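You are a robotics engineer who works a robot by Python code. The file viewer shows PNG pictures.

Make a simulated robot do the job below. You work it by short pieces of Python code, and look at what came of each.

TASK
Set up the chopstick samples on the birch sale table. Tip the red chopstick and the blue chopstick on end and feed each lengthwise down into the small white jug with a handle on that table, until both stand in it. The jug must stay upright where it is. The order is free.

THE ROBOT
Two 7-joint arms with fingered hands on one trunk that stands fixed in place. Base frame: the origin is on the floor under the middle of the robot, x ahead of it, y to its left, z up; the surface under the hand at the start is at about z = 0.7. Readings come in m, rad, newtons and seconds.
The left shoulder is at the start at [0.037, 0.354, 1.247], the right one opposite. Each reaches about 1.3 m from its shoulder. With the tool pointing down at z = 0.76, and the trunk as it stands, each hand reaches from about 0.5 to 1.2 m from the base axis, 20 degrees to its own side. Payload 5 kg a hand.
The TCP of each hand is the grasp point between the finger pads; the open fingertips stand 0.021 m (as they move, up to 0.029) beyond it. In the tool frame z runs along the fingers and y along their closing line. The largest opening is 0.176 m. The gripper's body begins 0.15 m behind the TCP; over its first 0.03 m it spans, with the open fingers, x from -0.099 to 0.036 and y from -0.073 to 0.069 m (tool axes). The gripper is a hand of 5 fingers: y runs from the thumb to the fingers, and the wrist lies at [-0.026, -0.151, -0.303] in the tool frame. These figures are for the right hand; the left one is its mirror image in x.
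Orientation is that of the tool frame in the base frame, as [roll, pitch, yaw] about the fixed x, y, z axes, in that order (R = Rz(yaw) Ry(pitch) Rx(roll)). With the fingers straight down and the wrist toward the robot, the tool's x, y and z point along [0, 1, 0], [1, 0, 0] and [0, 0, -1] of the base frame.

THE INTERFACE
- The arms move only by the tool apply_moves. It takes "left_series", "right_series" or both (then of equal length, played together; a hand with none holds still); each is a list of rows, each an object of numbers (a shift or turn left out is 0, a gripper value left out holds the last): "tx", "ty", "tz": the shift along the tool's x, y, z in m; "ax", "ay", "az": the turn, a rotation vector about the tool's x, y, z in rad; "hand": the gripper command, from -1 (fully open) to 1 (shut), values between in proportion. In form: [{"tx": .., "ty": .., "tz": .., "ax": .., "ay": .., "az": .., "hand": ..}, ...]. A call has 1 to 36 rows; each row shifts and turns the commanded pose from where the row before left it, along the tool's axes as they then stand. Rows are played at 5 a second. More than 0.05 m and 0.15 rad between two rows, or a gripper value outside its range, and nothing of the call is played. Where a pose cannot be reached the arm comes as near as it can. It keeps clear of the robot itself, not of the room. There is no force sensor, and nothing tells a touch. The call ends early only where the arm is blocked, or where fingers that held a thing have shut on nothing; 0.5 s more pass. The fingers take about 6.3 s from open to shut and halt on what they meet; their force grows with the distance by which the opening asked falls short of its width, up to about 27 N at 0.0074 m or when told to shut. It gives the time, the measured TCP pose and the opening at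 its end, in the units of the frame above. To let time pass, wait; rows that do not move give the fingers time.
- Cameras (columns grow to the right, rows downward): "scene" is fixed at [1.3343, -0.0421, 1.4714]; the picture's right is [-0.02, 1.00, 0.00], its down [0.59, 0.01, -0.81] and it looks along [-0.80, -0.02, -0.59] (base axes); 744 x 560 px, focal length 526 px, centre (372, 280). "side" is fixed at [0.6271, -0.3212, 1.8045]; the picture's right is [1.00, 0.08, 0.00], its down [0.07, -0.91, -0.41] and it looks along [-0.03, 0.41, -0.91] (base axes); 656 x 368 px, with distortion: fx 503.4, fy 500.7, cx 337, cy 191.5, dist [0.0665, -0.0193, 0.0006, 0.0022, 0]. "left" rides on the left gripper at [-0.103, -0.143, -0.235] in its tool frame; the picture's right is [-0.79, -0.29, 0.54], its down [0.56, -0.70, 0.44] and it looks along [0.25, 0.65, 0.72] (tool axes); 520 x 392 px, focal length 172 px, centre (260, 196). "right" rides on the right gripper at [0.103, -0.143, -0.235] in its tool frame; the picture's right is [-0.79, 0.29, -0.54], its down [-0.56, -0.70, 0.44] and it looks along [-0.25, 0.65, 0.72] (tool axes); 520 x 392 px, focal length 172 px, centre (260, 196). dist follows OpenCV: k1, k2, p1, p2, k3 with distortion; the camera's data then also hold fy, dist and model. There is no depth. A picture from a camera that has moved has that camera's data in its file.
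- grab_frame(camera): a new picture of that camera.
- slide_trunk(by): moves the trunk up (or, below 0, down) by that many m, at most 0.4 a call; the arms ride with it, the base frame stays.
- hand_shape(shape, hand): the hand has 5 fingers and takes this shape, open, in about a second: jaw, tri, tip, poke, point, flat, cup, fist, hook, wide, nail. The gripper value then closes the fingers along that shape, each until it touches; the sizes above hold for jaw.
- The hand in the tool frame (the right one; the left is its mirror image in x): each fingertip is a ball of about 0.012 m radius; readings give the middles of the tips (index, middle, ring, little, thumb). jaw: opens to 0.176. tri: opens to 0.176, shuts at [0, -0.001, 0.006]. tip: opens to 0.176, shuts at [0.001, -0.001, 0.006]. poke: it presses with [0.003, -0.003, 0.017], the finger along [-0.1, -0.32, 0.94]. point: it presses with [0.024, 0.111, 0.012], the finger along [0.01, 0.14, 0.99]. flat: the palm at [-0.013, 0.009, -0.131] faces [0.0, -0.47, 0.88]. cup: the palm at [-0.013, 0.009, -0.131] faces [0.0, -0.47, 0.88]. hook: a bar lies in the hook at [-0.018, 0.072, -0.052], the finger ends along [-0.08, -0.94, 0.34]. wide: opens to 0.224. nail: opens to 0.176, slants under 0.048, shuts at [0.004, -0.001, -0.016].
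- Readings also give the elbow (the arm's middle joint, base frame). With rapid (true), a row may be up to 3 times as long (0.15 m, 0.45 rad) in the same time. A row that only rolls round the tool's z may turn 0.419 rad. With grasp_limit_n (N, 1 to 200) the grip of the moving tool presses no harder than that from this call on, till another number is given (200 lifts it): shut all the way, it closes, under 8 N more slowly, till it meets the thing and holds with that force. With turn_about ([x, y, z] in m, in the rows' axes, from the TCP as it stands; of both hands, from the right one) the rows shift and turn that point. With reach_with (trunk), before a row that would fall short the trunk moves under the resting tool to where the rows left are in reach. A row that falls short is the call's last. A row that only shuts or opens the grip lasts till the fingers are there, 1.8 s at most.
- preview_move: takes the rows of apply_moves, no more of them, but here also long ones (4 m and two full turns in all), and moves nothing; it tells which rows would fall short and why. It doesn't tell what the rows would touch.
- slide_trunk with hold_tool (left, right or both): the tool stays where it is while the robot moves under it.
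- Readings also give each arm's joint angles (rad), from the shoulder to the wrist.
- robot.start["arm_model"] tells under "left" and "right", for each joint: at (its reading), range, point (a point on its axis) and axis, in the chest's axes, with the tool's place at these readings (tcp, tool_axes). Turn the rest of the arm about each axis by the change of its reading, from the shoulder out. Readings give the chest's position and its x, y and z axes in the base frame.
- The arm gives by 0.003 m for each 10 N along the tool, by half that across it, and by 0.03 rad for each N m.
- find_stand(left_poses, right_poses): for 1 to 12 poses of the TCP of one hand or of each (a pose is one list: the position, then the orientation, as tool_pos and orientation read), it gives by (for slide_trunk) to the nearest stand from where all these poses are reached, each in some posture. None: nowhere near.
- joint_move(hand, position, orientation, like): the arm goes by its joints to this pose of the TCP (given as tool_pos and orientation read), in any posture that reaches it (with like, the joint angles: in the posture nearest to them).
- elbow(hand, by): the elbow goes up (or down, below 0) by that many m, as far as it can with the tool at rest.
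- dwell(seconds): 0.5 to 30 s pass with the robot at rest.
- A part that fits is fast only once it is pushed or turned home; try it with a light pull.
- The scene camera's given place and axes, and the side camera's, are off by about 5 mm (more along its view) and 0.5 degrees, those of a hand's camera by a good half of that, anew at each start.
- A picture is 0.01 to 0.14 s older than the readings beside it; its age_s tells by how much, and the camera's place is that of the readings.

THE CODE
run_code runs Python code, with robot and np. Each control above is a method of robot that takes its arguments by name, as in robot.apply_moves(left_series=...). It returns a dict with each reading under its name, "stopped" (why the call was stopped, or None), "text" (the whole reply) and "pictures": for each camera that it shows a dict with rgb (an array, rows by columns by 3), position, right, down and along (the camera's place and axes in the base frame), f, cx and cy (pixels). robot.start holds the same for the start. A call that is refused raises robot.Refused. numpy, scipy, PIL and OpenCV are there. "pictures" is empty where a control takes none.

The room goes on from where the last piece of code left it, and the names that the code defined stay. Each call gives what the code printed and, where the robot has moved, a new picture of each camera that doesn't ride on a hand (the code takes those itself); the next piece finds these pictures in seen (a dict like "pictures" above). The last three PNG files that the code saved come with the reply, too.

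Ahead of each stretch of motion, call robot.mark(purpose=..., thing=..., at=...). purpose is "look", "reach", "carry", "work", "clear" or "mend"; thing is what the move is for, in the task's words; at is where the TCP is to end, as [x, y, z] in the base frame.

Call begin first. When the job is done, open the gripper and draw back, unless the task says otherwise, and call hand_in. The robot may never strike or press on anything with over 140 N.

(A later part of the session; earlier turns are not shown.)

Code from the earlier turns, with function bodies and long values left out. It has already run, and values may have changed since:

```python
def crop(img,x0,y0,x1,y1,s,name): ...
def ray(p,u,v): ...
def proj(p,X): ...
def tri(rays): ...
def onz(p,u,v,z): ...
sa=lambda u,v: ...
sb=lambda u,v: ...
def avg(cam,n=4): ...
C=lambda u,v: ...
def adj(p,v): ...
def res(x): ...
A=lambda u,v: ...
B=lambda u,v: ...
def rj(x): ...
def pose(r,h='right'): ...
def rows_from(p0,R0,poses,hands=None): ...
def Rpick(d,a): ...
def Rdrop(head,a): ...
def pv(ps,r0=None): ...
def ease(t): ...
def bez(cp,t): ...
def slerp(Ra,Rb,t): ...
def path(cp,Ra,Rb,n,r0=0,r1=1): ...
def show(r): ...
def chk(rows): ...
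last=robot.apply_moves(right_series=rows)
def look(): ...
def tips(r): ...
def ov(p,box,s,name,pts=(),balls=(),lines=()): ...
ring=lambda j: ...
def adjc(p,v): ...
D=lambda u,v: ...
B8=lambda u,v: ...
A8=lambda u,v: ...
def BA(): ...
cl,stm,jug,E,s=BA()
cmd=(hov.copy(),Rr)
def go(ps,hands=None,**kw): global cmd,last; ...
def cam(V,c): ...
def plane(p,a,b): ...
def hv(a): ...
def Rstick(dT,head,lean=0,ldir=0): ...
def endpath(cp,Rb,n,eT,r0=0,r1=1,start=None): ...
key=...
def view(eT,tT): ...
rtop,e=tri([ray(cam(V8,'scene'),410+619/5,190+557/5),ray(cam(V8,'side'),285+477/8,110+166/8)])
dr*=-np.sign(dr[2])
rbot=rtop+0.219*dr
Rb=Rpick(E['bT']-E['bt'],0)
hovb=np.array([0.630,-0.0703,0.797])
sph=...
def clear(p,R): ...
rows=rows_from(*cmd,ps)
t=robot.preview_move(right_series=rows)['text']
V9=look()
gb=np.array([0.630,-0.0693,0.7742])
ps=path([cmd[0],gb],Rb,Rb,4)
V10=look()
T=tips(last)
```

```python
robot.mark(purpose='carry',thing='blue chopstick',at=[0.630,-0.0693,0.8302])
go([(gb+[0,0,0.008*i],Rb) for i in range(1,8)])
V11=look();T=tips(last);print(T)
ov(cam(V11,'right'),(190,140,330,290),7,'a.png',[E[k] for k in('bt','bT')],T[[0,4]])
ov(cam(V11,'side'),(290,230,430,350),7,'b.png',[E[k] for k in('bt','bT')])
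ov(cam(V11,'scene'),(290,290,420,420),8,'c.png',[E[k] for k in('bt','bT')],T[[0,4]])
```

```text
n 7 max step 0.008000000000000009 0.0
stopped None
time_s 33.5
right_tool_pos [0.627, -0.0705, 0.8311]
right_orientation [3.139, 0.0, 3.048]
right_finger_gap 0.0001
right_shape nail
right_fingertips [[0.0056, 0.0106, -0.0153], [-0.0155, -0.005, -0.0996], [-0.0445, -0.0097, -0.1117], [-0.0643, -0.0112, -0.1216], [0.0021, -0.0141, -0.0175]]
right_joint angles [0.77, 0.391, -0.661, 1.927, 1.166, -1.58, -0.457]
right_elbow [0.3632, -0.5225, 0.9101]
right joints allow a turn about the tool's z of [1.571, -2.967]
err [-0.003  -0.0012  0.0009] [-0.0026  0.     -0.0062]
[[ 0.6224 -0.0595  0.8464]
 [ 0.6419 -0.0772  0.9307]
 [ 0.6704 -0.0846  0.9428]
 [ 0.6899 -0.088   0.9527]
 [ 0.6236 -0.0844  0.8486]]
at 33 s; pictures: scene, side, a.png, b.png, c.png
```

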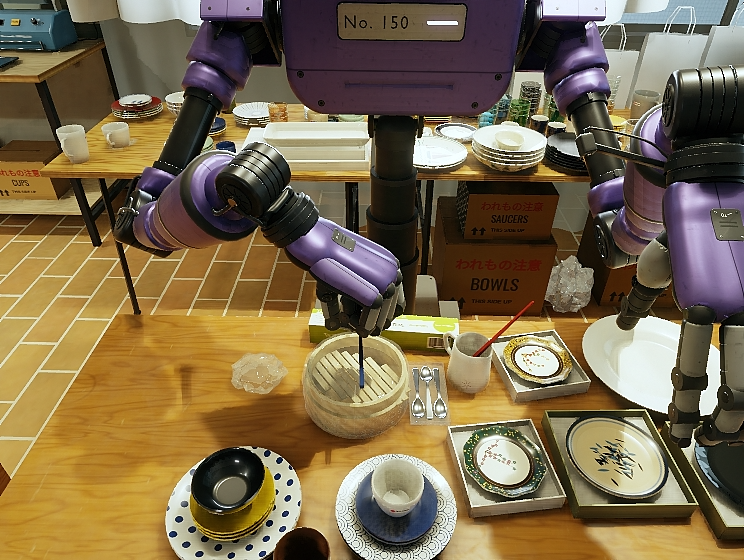

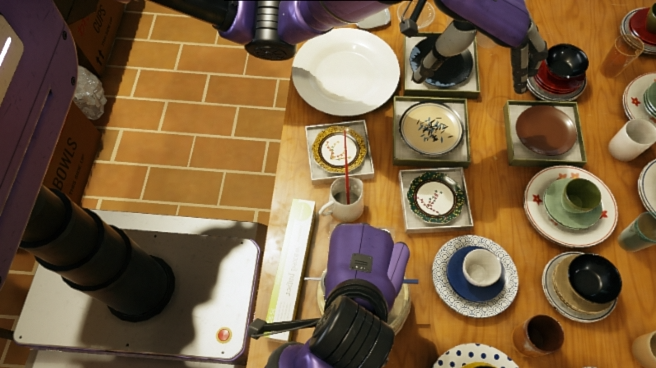

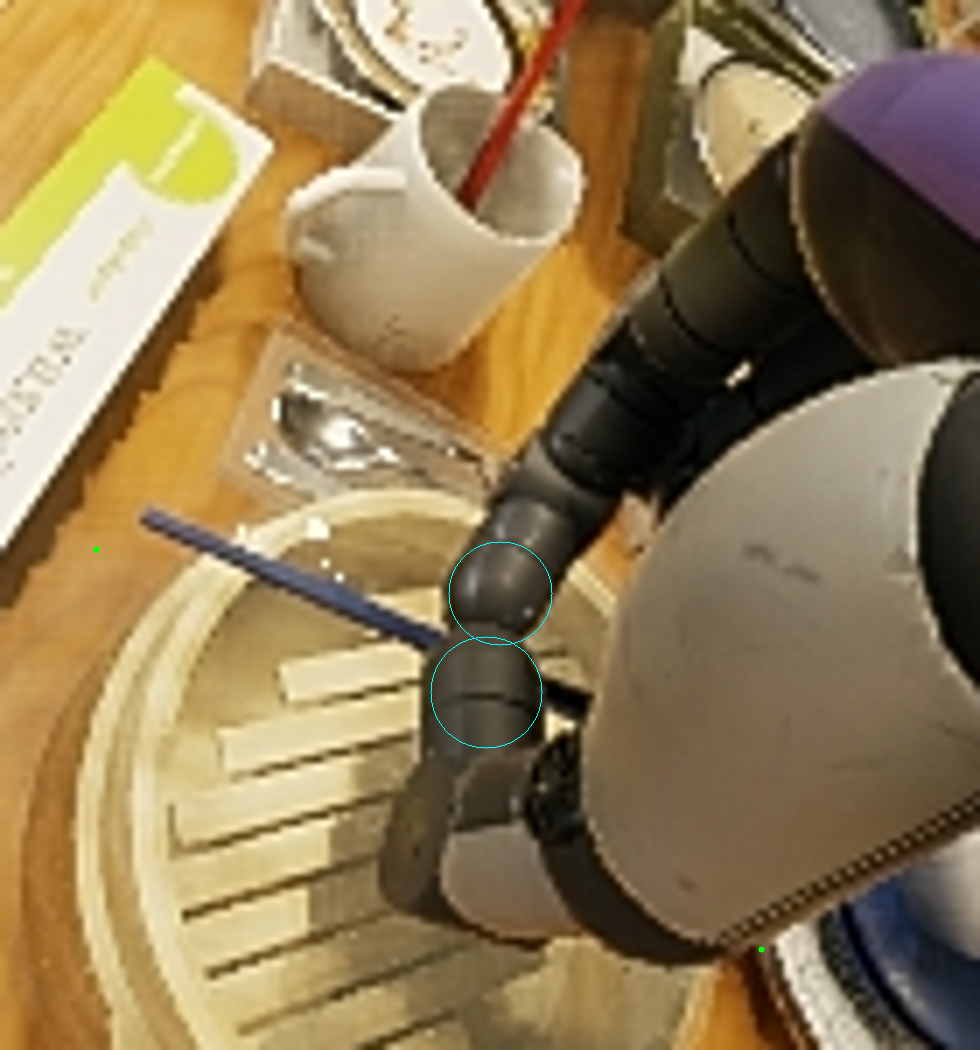

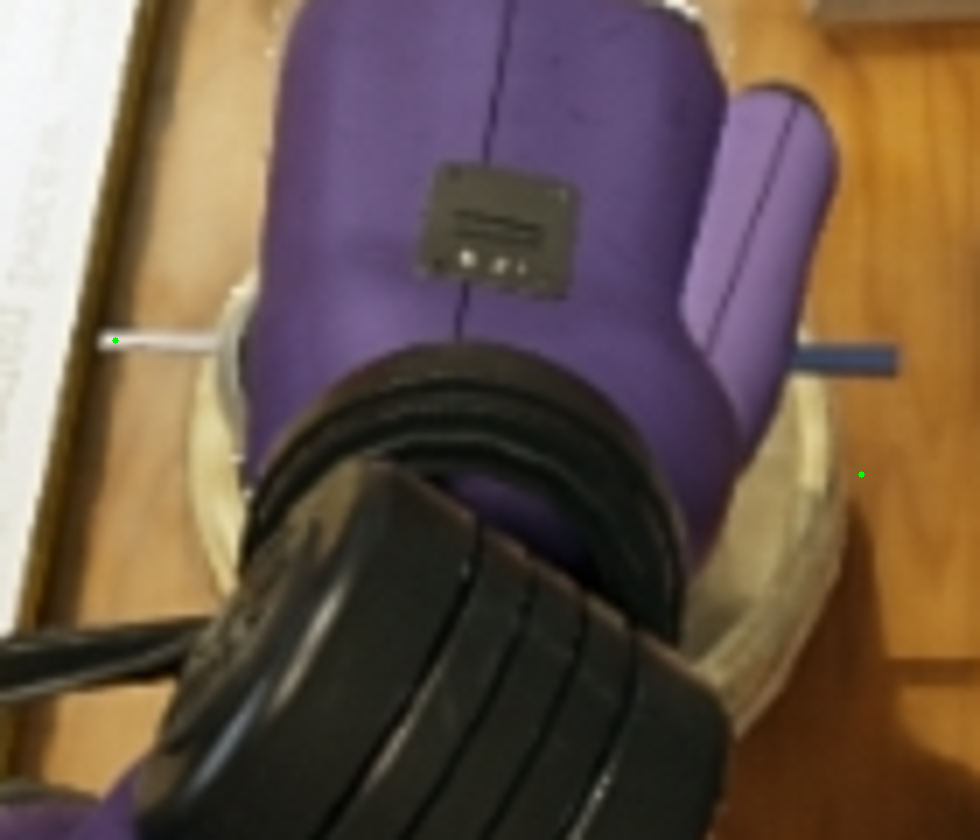

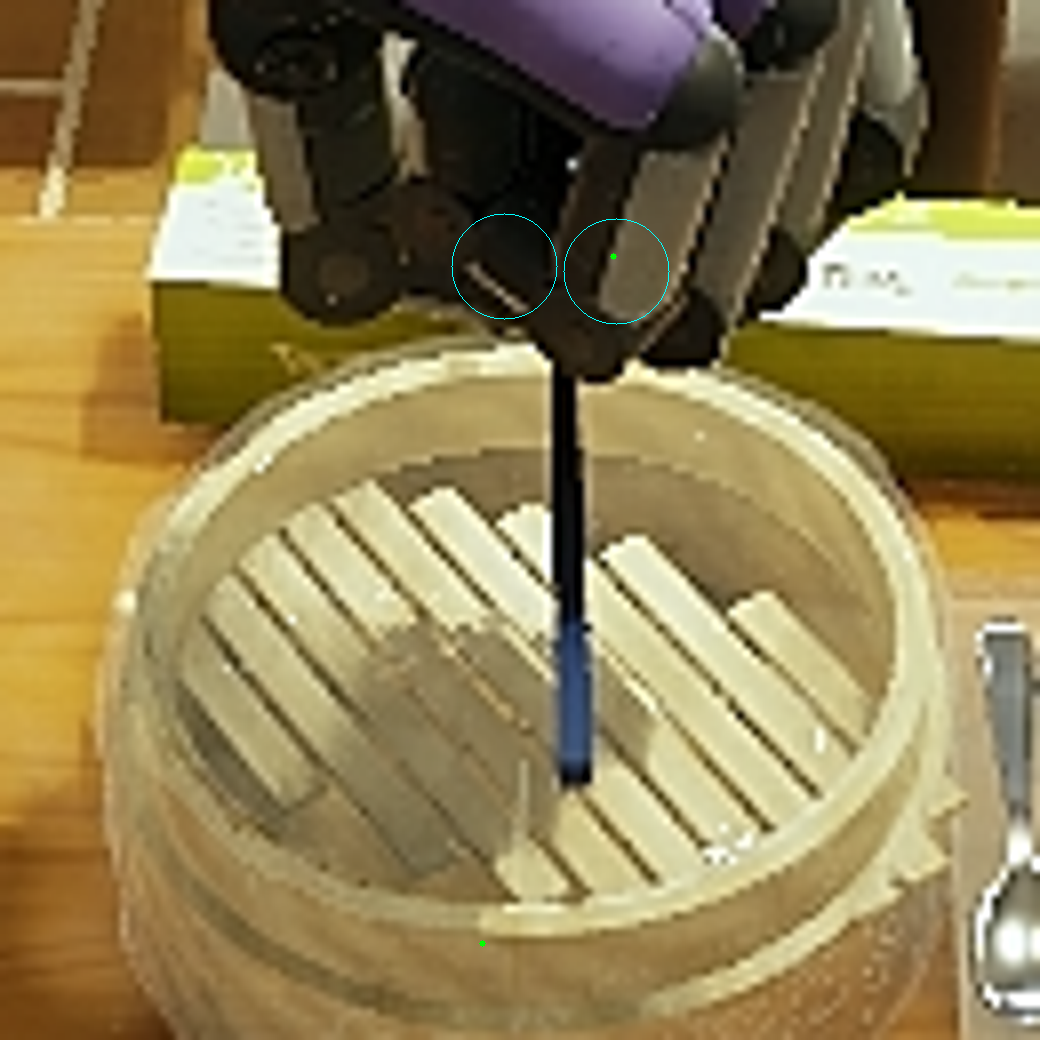

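```python
Xe,e=tri([ray(cam(V11,'scene'),290+575/8,290+775/8),ray(cam(V11,'side'),290+897/7,230+361/7)]);print(Xe,e)
Xt,e=tri([ray(cam(V11,'right'),190+143/7,140+516/7),ray(cam(V11,'side'),290+100/7,230+340/7)]);print(Xt,e,np.linalg.norm(Xe-Xt))
p,R=pose(last)
eB=R.inv().apply(Xe-p);tB=R.inv().apply(Xt-p);dB=(eB-tB)/np.linalg.norm(eB-tB);print(eB,tB,dB)
reds=rbot[None]+np.linspace(0,0.219,60)[:,None]*(-dr)[None]
def stickclear(e,u):
    pts=e[None]+np.linspace(0,0.219,60)[:,None]*u[None]
    dred=np.min(np.linalg.norm(pts[:,None]-reds[None],axis=2))-0.008
    q=e+u*(0.79-e[2])/u[2]
    return dred,0.0325-0.004-np.hypot(*(q[:2]-jug[:2]))
out=[]
for head in(50,65,80,95,110,130):
  best=[]
  for lean in(10,15,20,25,30):
    for ld in range(0,200,15):
      Rf=Rstick(dB,head,lean,ld);u=-Rf.apply(dB)
      for dx in np.arange(-0.024,0.025,0.008):
        for dy in np.arange(-0.024,0.025,0.008):
          if np.hypot(dx,dy)>0.027:continue
          e=np.array([jug[0]+dx,jug[1]+dy,0.712])
          q=e+u*(0.79-e[2])/u[2]
          if np.hypot(*(q[:2]-jug[:2]))>0.026:continue
          a,b=stickclear(e,u)
          if a<0.005:continue
          c=clear(e-Rf.apply(eB),Rf);best.append((min(c.values()),head,lean,ld,round(dx,3),round(dy,3),round(a,3),round(b,3),c))
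  best.sort(key=lambda t:-t[0])
  for b in best[:3]:print([float(v) if not isinstance(v,dict) else v for v in b])
```

```text
[ 0.7646 -0.0643  0.8387] [np.float64(4.07121423056111e-05), np.float64(4.0712142305620256e-05)]
[ 0.5446 -0.0748  0.8318] [np.float64(1.7749047737656316e-05), np.float64(1.7749047737845648e-05)] 0.2202898027419604
[-0.1364  0.019  -0.0075] [ 0.0816 -0.012  -0.0007] [-0.9895  0.1408 -0.0312]
[0.002, 50.0, 10.0, 15.0, -0.016, -0.016, 0.009, 0.016, {'jug': 0.021, 'handle': 0.002, 'red': 0.052, 'steamer': 0.034, 'wax': 0.002}]
[0.002, 50.0, 10.0, 45.0, -0.008, -0.024, 0.005, 0.014, {'jug': 0.022, 'handle': 0.002, 'red': 0.048, 'steamer': 0.028, 'wax': 0.007}]
[0.002, 50.0, 10.0, 60.0, -0.008, -0.024, 0.006, 0.016, {'jug': 0.021, 'handle': 0.002, 'red': 0.046, 'steamer': 0.03, 'wax': 0.007}]
[0.006, 65.0, 10.0, 90.0, -0.008, -0.024, 0.008, 0.016, {'jug': 0.02, 'handle': 0.008, 'red': 0.052, 'steamer': 0.006, 'wax': 0.006}]
[0.005, 65.0, 10.0, 45.0, -0.016, -0.016, 0.009, 0.02, {'jug': 0.016, 'handle': 0.005, 'red': 0.049, 'steamer': 0.009, 'wax': 0.005}]
[0.005, 65.0, 10.0, 105.0, -0.008, -0.024, 0.009, 0.013, {'jug': 0.021, 'handle': 0.007, 'red': 0.055, 'steamer': 0.007, 'wax': 0.005}]
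[0.004, 80.0, 20.0, 105.0, -0.008, -0.024, 0.01, 0.013, {'jug': 0.008, 'handle': 0.006, 'red': 0.036, 'steamer': 0.004, 'wax': 0.015}]
[0.003, 80.0, 10.0, 75.0, -0.024, -0.008, 0.017, 0.007, {'jug': 0.004, 'handle': 0.003, 'red': 0.043, 'steamer': 0.003, 'wax': 0.007}]
[0.003, 80.0, 15.0, 105.0, -0.016, -0.016, 0.016, 0.007, {'jug': 0.007, 'handle': 0.005, 'red': 0.041, 'steamer': 0.003, 'wax': 0.011}]
[0.006, 95.0, 20.0, 105.0, 0.024, -0.008, 0.008, 0.003, {'jug': 0.006, 'handle': 0.024, 'red': 0.022, 'steamer': 0.006, 'wax': 0.016}]
[0.005, 95.0, 20.0, 90.0, 0.016, -0.008, 0.006, 0.003, {'jug': 0.005, 'handle': 0.024, 'red': 0.021, 'steamer': 0.006, 'wax': 0.016}]
[0.003, 95.0, 25.0, 105.0, -0.008, -0.024, 0.01, 0.008, {'jug': 0.003, 'handle': 0.011, 'red': 0.02, 'steamer': 0.011, 'wax': 0.02}]
[0.011, 110.0, 20.0, 105.0, 0.024, -0.008, 0.008, 0.003, {'jug': 0.011, 'handle': 0.043, 'red': 0.026, 'steamer': 0.015, 'wax': 0.016}]
[0.01, 110.0, 20.0, 90.0, 0.016, -0.008, 0.006, 0.003, {'jug': 0.01, 'handle': 0.042, 'red': 0.026, 'steamer': 0.013, 'wax': 0.014}]
[0.007, 110.0, 20.0, 75.0, 0.016, -0.016, 0.006, 0.003, {'jug': 0.016, 'handle': 0.052, 'red': 0.037, 'steamer': 0.007, 'wax': 0.01}]
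[0.013, 130.0, 20.0, 105.0, 0.024, -0.008, 0.008, 0.003, {'jug': 0.016, 'handle': 0.054, 'red': 0.031, 'steamer': 0.018, 'wax': 0.013}]
[0.009, 130.0, 15.0, 120.0, 0.024, 0.0, 0.005, 0.006, {'jug': 0.013, 'handle': 0.049, 'red': 0.031, 'steamer': 0.009, 'wax': 0.011}]
[0.009, 130.0, 20.0, 90.0, 0.016, -0.008, 0.006, 0.003, {'jug': 0.014, 'handle': 0.058, 'red': 0.031, 'steamer': 0.013, 'wax': 0.009}]
at 33 s; pictures: none, as the robot has not moved
```

```python
SC=np.array([c for c,r in sph]);SR=np.array([r for c,r in sph])
def clear(p,R):
    X=p+R.apply(SC)
    cyl=lambda cc,rad,top:np.hypot(np.maximum(np.linalg.norm(X[:,:2]-cc[:2],axis=1)-rad,0),np.maximum(X[:,2]-top,0))-SR
    t=np.clip((X-rtop)@dr,0,0.219)
    o={'jug':np.minimum(cyl(jug,0.037,0.792),cyl(jug[:3]+0.03*hv(40),0.014,0.793)),'handle':cyl(jug[:3]+0.058*hv(220),0.016,0.786),'steamer':cyl(stm,0.095,0.781),
       'wax':np.linalg.norm(np.maximum(np.abs(X-[0.50,-0.03,0.70])-[0.04,0.16,0.052],0),axis=1)-SR,'red':np.linalg.norm(X-rtop-t[:,None]*dr,axis=1)-SR}
    return {k:(round(float(v.min()),3),int(v.argmin())) for k,v in o.items()}
for head in(105,120,135,150):
  best=[]
  for lean in(15,18,21,24,27):
    for ld in range(60,200,10):
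      Rf=Rstick(dB,head,lean,ld);u=-Rf.apply(dB)
      for dx in np.arange(-0.025,0.026,0.005):
        for dy in np.arange(-0.025,0.016,0.005):
          if np.hypot(dx,dy)>0.028:continue
          e=np.array([jug[0]+dx,jug[1]+dy,0.718])
          q=e+u*(0.79-e[2])/u[2]
          if np.hypot(*(q[:2]-jug[:2]))>0.025:continue
          a,b=stickclear(e,u)
          if a<0.004:continue
          c=clear(e-Rf.apply(eB),Rf);best.append((min(v[0] for v in c.values()),head,lean,ld,round(dx,3),round(dy,3),round(a,3),round(b,3),c))
  best.sort(key=lambda t:-t[0])
  for b in best[:3]+[b for b in best if b[4]<0][:1]:print([float(v) if not isinstance(v,dict) else v for v in b])
```

```text
[0.014, 105.0, 21.0, 110.0, 0.025, -0.01, 0.007, 0.006, {'jug': (0.014, 5), 'handle': (0.038, 6), 'steamer': (0.017, 11), 'wax': (0.087, 2), 'red': (0.029, 1)}]
[0.013, 105.0, 18.0, 110.0, 0.025, -0.005, 0.008, 0.004, {'jug': (0.013, 5), 'handle': (0.038, 6), 'steamer': (0.015, 11), 'wax': (0.088, 6), 'red': (0.031, 1)}]
[0.013, 105.0, 18.0, 120.0, 0.025, -0.005, 0.005, 0.008, {'jug': (0.013, 5), 'handle': (0.035, 6), 'steamer': (0.013, 12), 'wax': (0.082, 13), 'red': (0.034, 1)}]
[0.01, 105.0, 24.0, 120.0, -0.005, -0.025, 0.007, 0.007, {'jug': (0.01, 7), 'handle': (0.022, 6), 'steamer': (0.014, 11), 'wax': (0.06, 6), 'red': (0.029, 0)}]
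[0.02, 120.0, 21.0, 100.0, 0.02, -0.015, 0.005, 0.009, {'jug': (0.02, 7), 'handle': (0.057, 6), 'steamer': (0.022, 12), 'wax': (0.1, 2), 'red': (0.035, 1)}]
[0.019, 120.0, 21.0, 90.0, 0.02, -0.015, 0.007, 0.005, {'jug': (0.023, 8), 'handle': (0.061, 2), 'steamer': (0.019, 12), 'wax': (0.106, 2), 'red': (0.037, 1)}]
[0.019, 120.0, 21.0, 110.0, 0.025, -0.01, 0.007, 0.006, {'jug': (0.019, 5), 'handle': (0.054, 2), 'steamer': (0.023, 12), 'wax': (0.095, 2), 'red': (0.033, 1)}]
[0.01, 120.0, 18.0, 100.0, -0.005, -0.025, 0.006, 0.019, {'jug': (0.01, 7), 'handle': (0.042, 8), 'steamer': (0.01, 11), 'wax': (0.085, 6), 'red': (0.032, 0)}]
[0.024, 135.0, 21.0, 100.0, 0.02, -0.015, 0.005, 0.009, {'jug': (0.024, 7), 'handle': (0.062, 2), 'steamer': (0.025, 12), 'wax': (0.109, 2), 'red': (0.033, 0)}]
[0.023, 135.0, 18.0, 110.0, 0.025, -0.01, 0.008, 0.008, {'jug': (0.025, 8), 'handle': (0.059, 2), 'steamer': (0.023, 12), 'wax': (0.107, 2), 'red': (0.034, 0)}]
[0.023, 135.0, 18.0, 110.0, 0.025, -0.005, 0.008, 0.004, {'jug': (0.023, 8), 'handle': (0.06, 2), 'steamer': (0.026, 12), 'wax': (0.107, 2), 'red': (0.033, 0)}]
[0.008, 135.0, 15.0, 140.0, -0.005, -0.025, 0.007, 0.005, {'jug': (0.008, 7), 'handle': (0.044, 8), 'steamer': (0.008, 12), 'wax': (0.086, 2), 'red': (0.038, 3)}]
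[0.032, 150.0, 15.0, 100.0, 0.025, -0.01, 0.011, 0.005, {'jug': (0.032, 8), 'handle': (0.07, 2), 'steamer': (0.035, 13), 'wax': (0.122, 2), 'red': (0.039, 0)}]
[0.031, 150.0, 18.0, 90.0, 0.02, -0.015, 0.006, 0.007, {'jug': (0.031, 8), 'handle': (0.072, 2), 'steamer': (0.037, 13), 'wax': (0.125, 2), 'red': (0.038, 0)}]
[0.03, 150.0, 15.0, 90.0, 0.02, -0.01, 0.007, 0.006, {'jug': (0.03, 8), 'handle': (0.071, 2), 'steamer': (0.03, 13), 'wax': (0.124, 2), 'red': (0.039, 0)}]
[0.011, 150.0, 18.0, 70.0, -0.01, -0.025, 0.006, 0.025, {'jug': (0.011, 7), 'handle': (0.066, 2), 'steamer': (0.011, 13), 'wax': (0.116, 2), 'red': (0.03, 0)}]
at 33 s; pictures: none, as the robot has not moved
```

```python
e0=cmd[0]+cmd[1].apply(eB)
top=np.array([jug[0]+0.015,jug[1]-0.003,0.817])
ps=endpath([e0+[0,0.03,0.05],top+[0.01,-0.005,0.045],top],Rstick(dB,135,12,100),26,eB,0.03,1)
ps2=endpath([[jug[0]+0.021,jug[1]-0.014,0.718]],Rstick(dB,135,21,100),10,eB,start=ps[-1])
for q in (ps+ps2)[1::3]+ps2[-1:]:print(q[0],{k:v[0] for k,v in clear(*q).items()},round(stickclear(q[0]+q[1].apply(eB),-q[1].apply(dB))[0],3),q[0]+q[1].apply(key['wrist']))
rows=rows_from(*cmd,ps+ps2);chk(rows);t=robot.preview_move(right_series=rows)['text'];print(t)
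if t.startswith('every row is in reach') and min(min(v[0] for v in clear(*q).values()) for q in ps)>0.03:
    robot.mark(purpose='carry',thing='blue chopstick',at=[float(v) for v in ps[-1][0]])
    go(ps)
    def view(eT,tT):
        V=look();p,R=pose(last);pp=[p+R.apply(eT),p+R.apply(tT)]+ring(jug)
        ov(cam(V,'left'),(380,250,520,392),6,'a.png',pp)
        ov(cam(V,'side'),(295,105,415,235),8,'b.png',pp)
        ov(cam(V,'scene'),(400,210,550,420),5,'c.png',pp)
        return V
    V12=view(eB,tB)
```

```text
[ 0.6298 -0.0669  0.834 ] {'jug': 0.128, 'handle': 0.131, 'steamer': 0.054, 'wax': 0.115, 'red': 0.177} 0.204 [ 0.6427 -0.2208  1.1364]
[ 0.6265 -0.0491  0.8571] {'jug': 0.132, 'handle': 0.137, 'steamer': 0.077, 'wax': 0.132, 'red': 0.181} 0.204 [ 0.6596 -0.2132  1.1524]
[ 0.617  -0.0118  0.8918] {'jug': 0.136, 'handle': 0.14, 'steamer': 0.112, 'wax': 0.157, 'red': 0.176} 0.196 [ 0.6836 -0.1967  1.1687]
[0.6034 0.0412 0.9266] {'jug': 0.143, 'handle': 0.15, 'steamer': 0.146, 'wax': 0.184, 'red': 0.158} 0.172 [ 0.7043 -0.173   1.17  ]
[0.5925 0.0971 0.9518] {'jug': 0.158, 'handle': 0.166, 'steamer': 0.156, 'wax': 0.201, 'red': 0.131} 0.135 [ 0.7169 -0.15    1.1486]
[0.591  0.1406 0.9629] {'jug': 0.131, 'handle': 0.161, 'steamer': 0.15, 'wax': 0.208, 'red': 0.108} 0.089 [ 0.722  -0.1369  1.1081]
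[0.6001 0.1631 0.9617] {'jug': 0.105, 'handle': 0.138, 'steamer': 0.137, 'wax': 0.192, 'red': 0.096} 0.054 [ 0.7236 -0.1372  1.0609]
[0.6135 0.1681 0.955 ] {'jug': 0.086, 'handle': 0.123, 'steamer': 0.112, 'wax': 0.177, 'red': 0.091} 0.038 [ 0.7246 -0.1456  1.0227]
[0.6202 0.1673 0.9513] {'jug': 0.079, 'handle': 0.117, 'steamer': 0.1, 'wax': 0.173, 'red': 0.092} 0.033 [ 0.7252 -0.1507  1.0075]
[0.6207 0.1693 0.9287] {'jug': 0.061, 'handle': 0.105, 'steamer': 0.083, 'wax': 0.16, 'red': 0.077} 0.023 [ 0.7253 -0.1466  0.9962]
[0.6218 0.1734 0.8832] {'jug': 0.033, 'handle': 0.086, 'steamer': 0.05, 'wax': 0.14, 'red': 0.05} 0.006 [ 0.7254 -0.1373  0.9728]
[0.6226 0.1763 0.8487] {'jug': 0.025, 'handle': 0.065, 'steamer': 0.028, 'wax': 0.112, 'red': 0.034} 0.006 [ 0.7254 -0.1294  0.9546]
[0.6226 0.1766 0.8457] {'jug': 0.024, 'handle': 0.063, 'steamer': 0.026, 'wax': 0.11, 'red': 0.033} 0.006 [ 0.7254 -0.1287  0.953 ]
n 36 max step 0.022182412368945553 0.09899678602985966
every row is in reach
right fingertips at the last pose, as now bent (base frame): [[0.637, 0.176, 0.854], [0.684, 0.101, 0.862], [0.687, 0.077, 0.841], [0.692, 0.062, 0.826], [0.621, 0.158, 0.859]]
n 26 max step 0.022182412368945553 0.09899678602985966
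stopped None
time_s 39.0
right_tool_pos [0.6165, 0.1683, 0.9539]
right_orientation [-2.077, -1.278, 1.286]
right_finger_gap 0.0001
right_shape nail
right_fingertips [[0.0056, 0.0106, -0.0153], [-0.0155, -0.005, -0.0996], [-0.0445, -0.0097, -0.1117], [-0.0643, -0.0112, -0.1216], [0.0021, -0.0141, -0.0175]]
right_joint angles [0.754, 0.211, -0.716, 1.55, 1.674, -1.141, 0.67]
right_elbow [0.368, -0.4353, 0.8829]
right joints allow a turn about the tool's z of [2.094, -1.745]
err [-0.0037  0.001   0.0026] [ 0.0057 -0.0017 -0.0051]
at 39 s; pictures: scene, side, a.png, b.png, c.png
```

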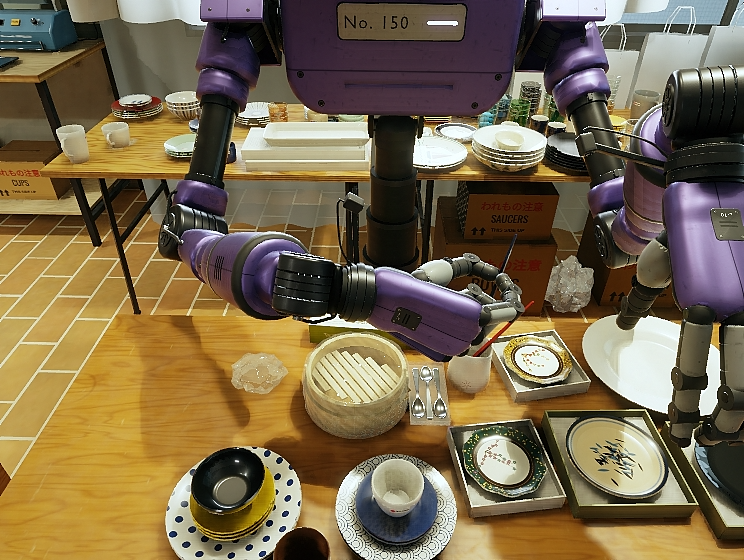

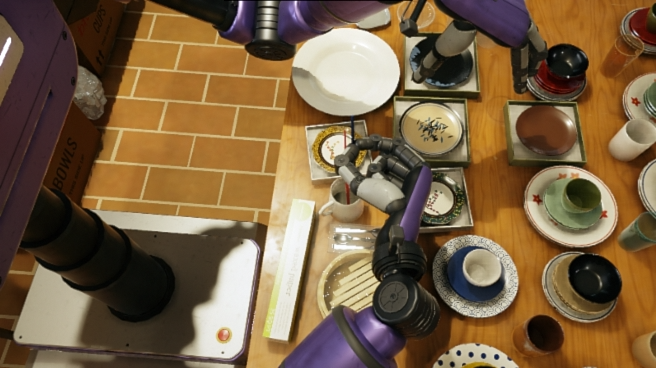

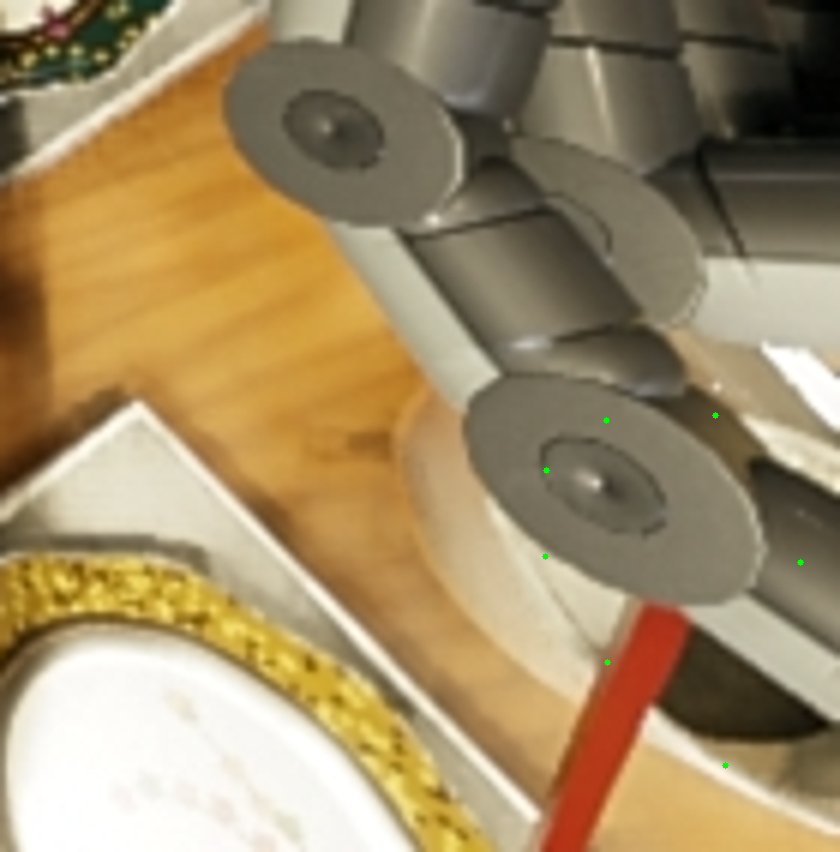

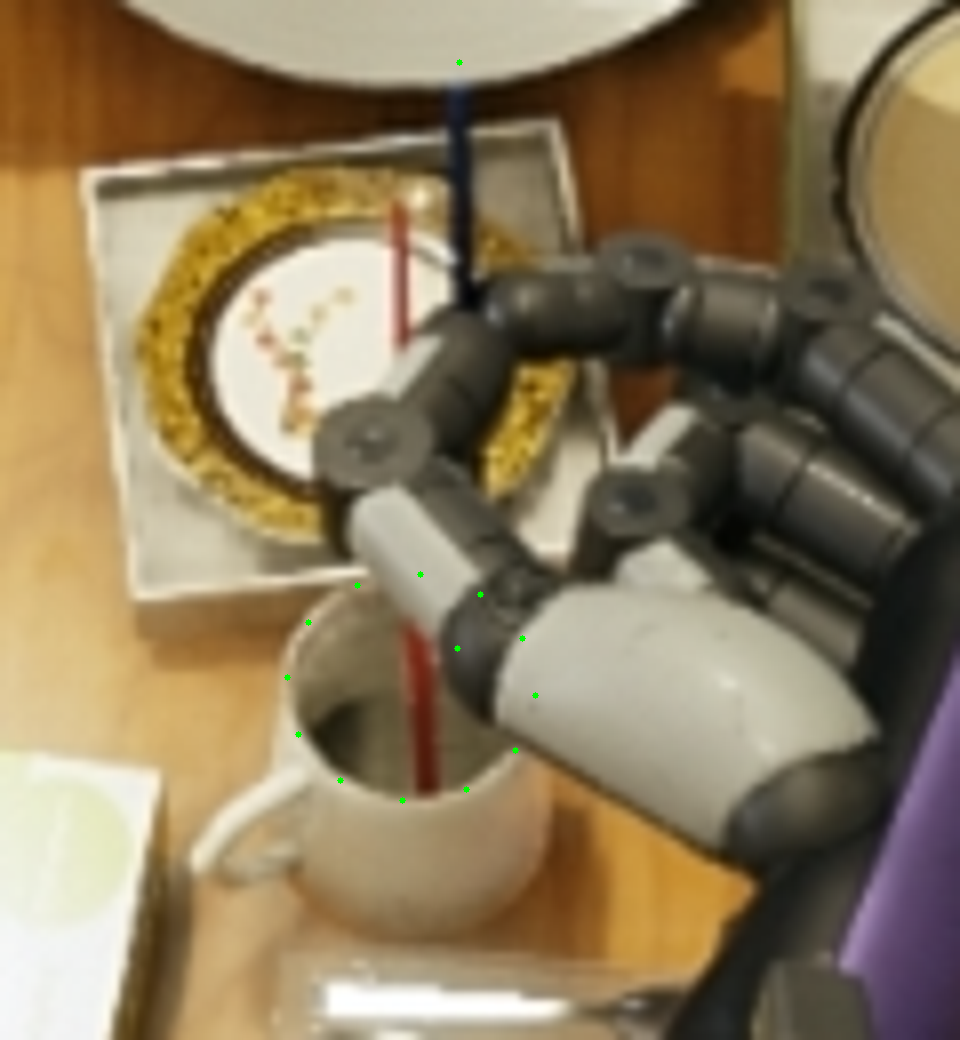

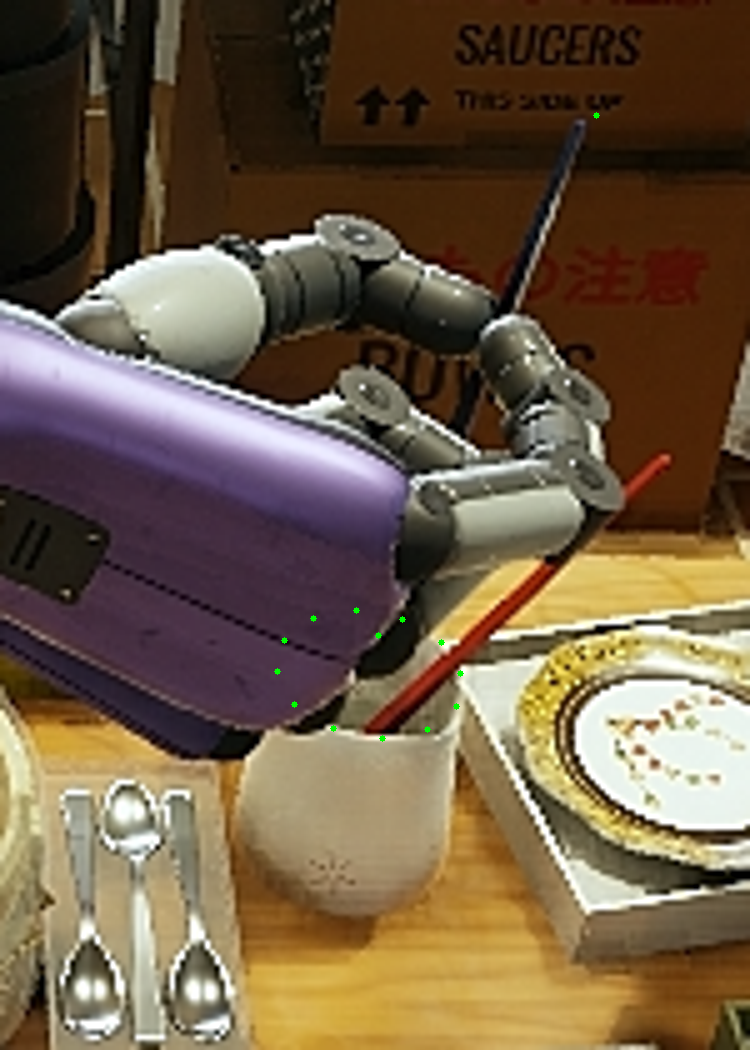

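```python
Xt,e=tri([ray(cam(V12,'scene'),400+581/5,210+121/5),ray(cam(V12,'side'),295+457/8,105+82/8)]);print(Xt,e)
o1,n1=plane(cam(V12,'scene'),(400+581/5,210+121/5),(400+461/5,210+428/5))
o2,n2=plane(cam(V12,'side'),(295+457/8,105+82/8),(295+466/8,105+300/8))
d=np.cross(n1,n2);d/=np.linalg.norm(d);d*=-np.sign(d[2]);Xe=Xt+0.22*d;print(Xe,Xe[:2]-jug[:2],d, 'cmd',cmd[0]+cmd[1].apply(eB),cmd[0]+cmd[1].apply(tB))
p,R=pose(last)
ov(cam(V12,'right'),(190,140,330,290),7,'a.png',[p+R.apply(eB),p+R.apply(tB),Xe]+ring(jug))
```

```text
[0.6152 0.1783 1.033 ] [np.float64(0.00029254092944991497), np.float64(0.0002925409294500292)]
[0.6308 0.1358 0.8177] [ 0.0186 -0.0038] [ 0.0711 -0.1931 -0.9786] cmd [0.6272 0.1365 0.817 ] [0.6193 0.1816 1.0325]
at 39 s; pictures: a.png
```

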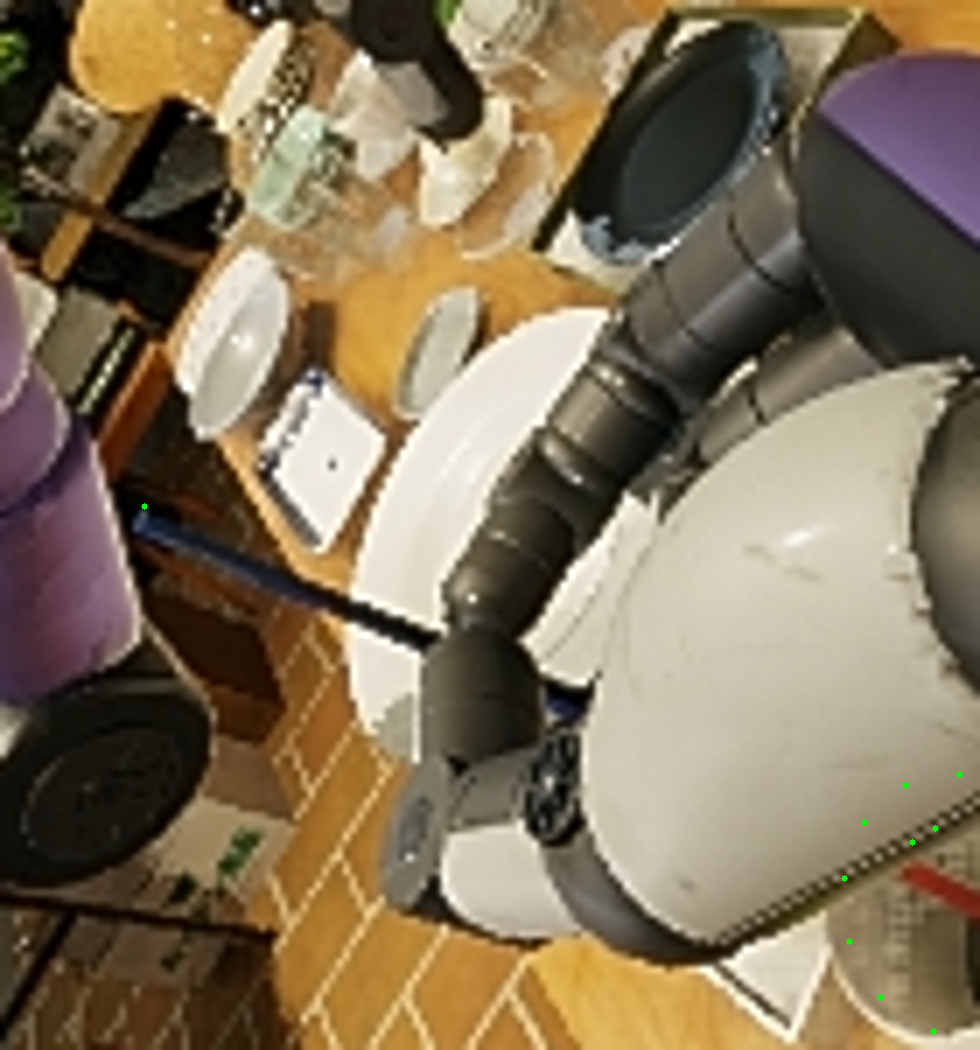

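```python
ps2=endpath([[jug[0]+0.022,jug[1]-0.014,0.714]],Rstick(dB,135,21,100),12,eB)
print(clear(*ps2[-1]))
robot.mark(purpose='carry',thing='blue chopstick',at=[float(v) for v in ps2[-1][0]])
go(ps2)
V13=view(eB,tB)
```

```text
{'jug': (0.022, 8), 'handle': (0.059, 2), 'steamer': (0.023, 12), 'wax': (0.107, 2), 'red': (0.033, 0)}
n 12 max step 0.013650749932548393 0.019453148954520105
stopped None
time_s 41.7
right_tool_pos [0.6184, 0.1768, 0.8455]
right_orientation [-2.227, -1.136, 1.42]
right_finger_gap 0.0001
right_shape nail
right_fingertips [[0.0056, 0.0106, -0.0153], [-0.0155, -0.005, -0.0996], [-0.0443, -0.0095, -0.1117], [-0.0643, -0.0112, -0.1216], [0.0021, -0.0141, -0.0175]]
right_joint angles [0.744, 0.202, -0.794, 1.463, 1.564, -1.138, 0.63]
right_elbow [0.3652, -0.424, 0.8805]
right joints allow a turn about the tool's z of [1.92, -1.396]
err [-0.0052  0.0002  0.0038] [ 0.002   0.0074 -0.0033]
at 42 s; pictures: scene, side, a.png, b.png, c.png
```

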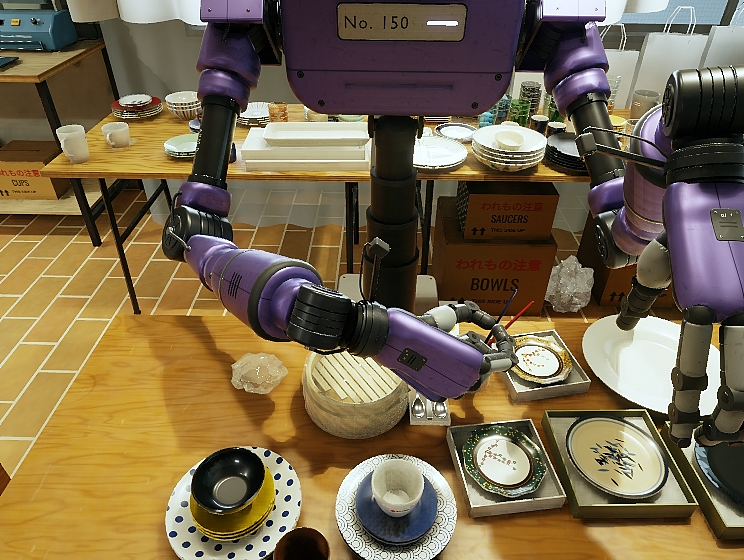

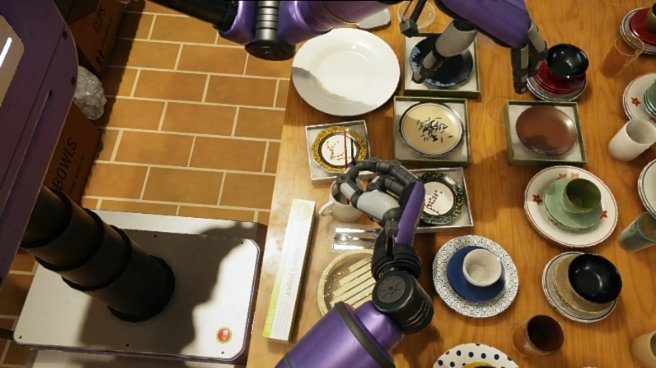

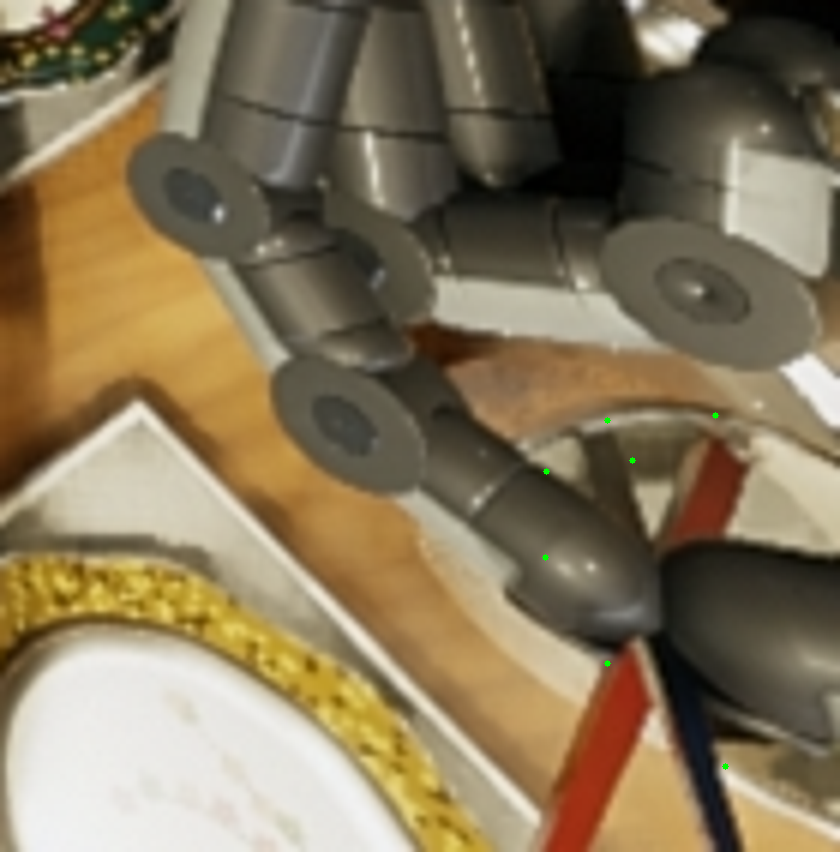

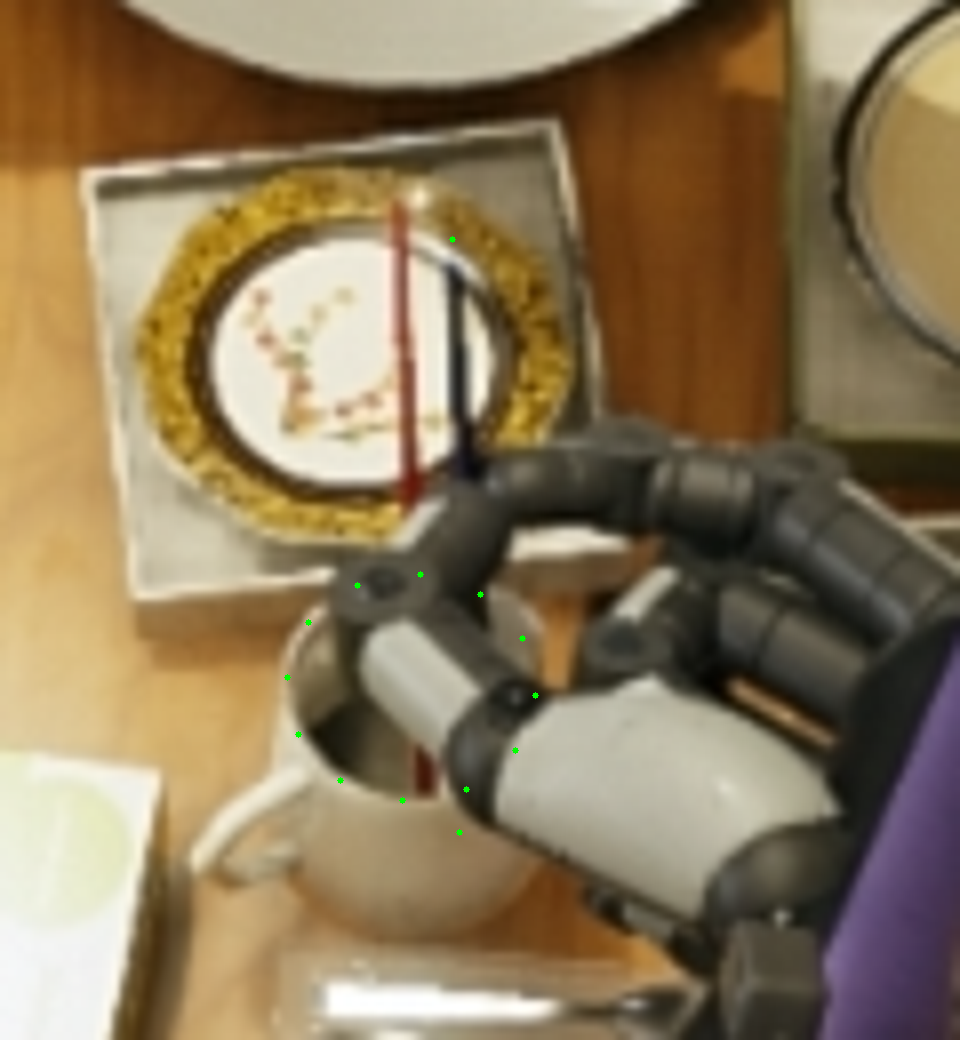

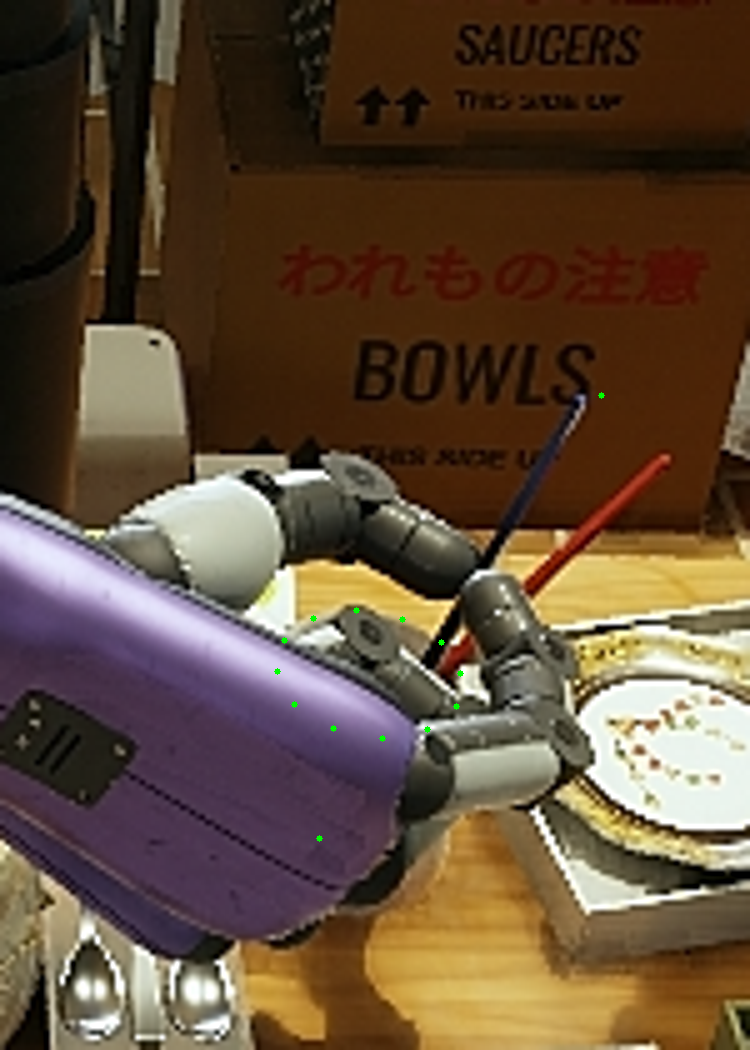

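```python
robot.mark(purpose='clear',thing='blue chopstick',at=[float(v) for v in cmd[0]])
go([cmd],[0.8])
V14=view(eB,tB)
```

```text
n 1 max step 0.0 0.0
stopped None
time_s 42.9
right_tool_pos [0.6184, 0.1769, 0.8455]
right_orientation [-2.234, -1.134, 1.426]
right_finger_gap 0.0178
right_shape nail
right_fingertips [[0.0053, 0.0219, -0.0146], [-0.0146, -0.0074, -0.0845], [-0.0416, -0.0128, -0.0974], [-0.0643, -0.0138, -0.109], [0.0026, -0.0232, -0.0171]]
right_joint angles [0.745, 0.204, -0.796, 1.464, 1.56, -1.136, 0.632]
right_elbow [0.3652, -0.424, 0.8805]
right joints allow a turn about the tool's z of [1.92, -1.396]
err [-0.0052  0.0003  0.0038] [ 0.0004  0.0041 -0.0033]
at 43 s; pictures: scene, side, a.png, b.png, c.png
```

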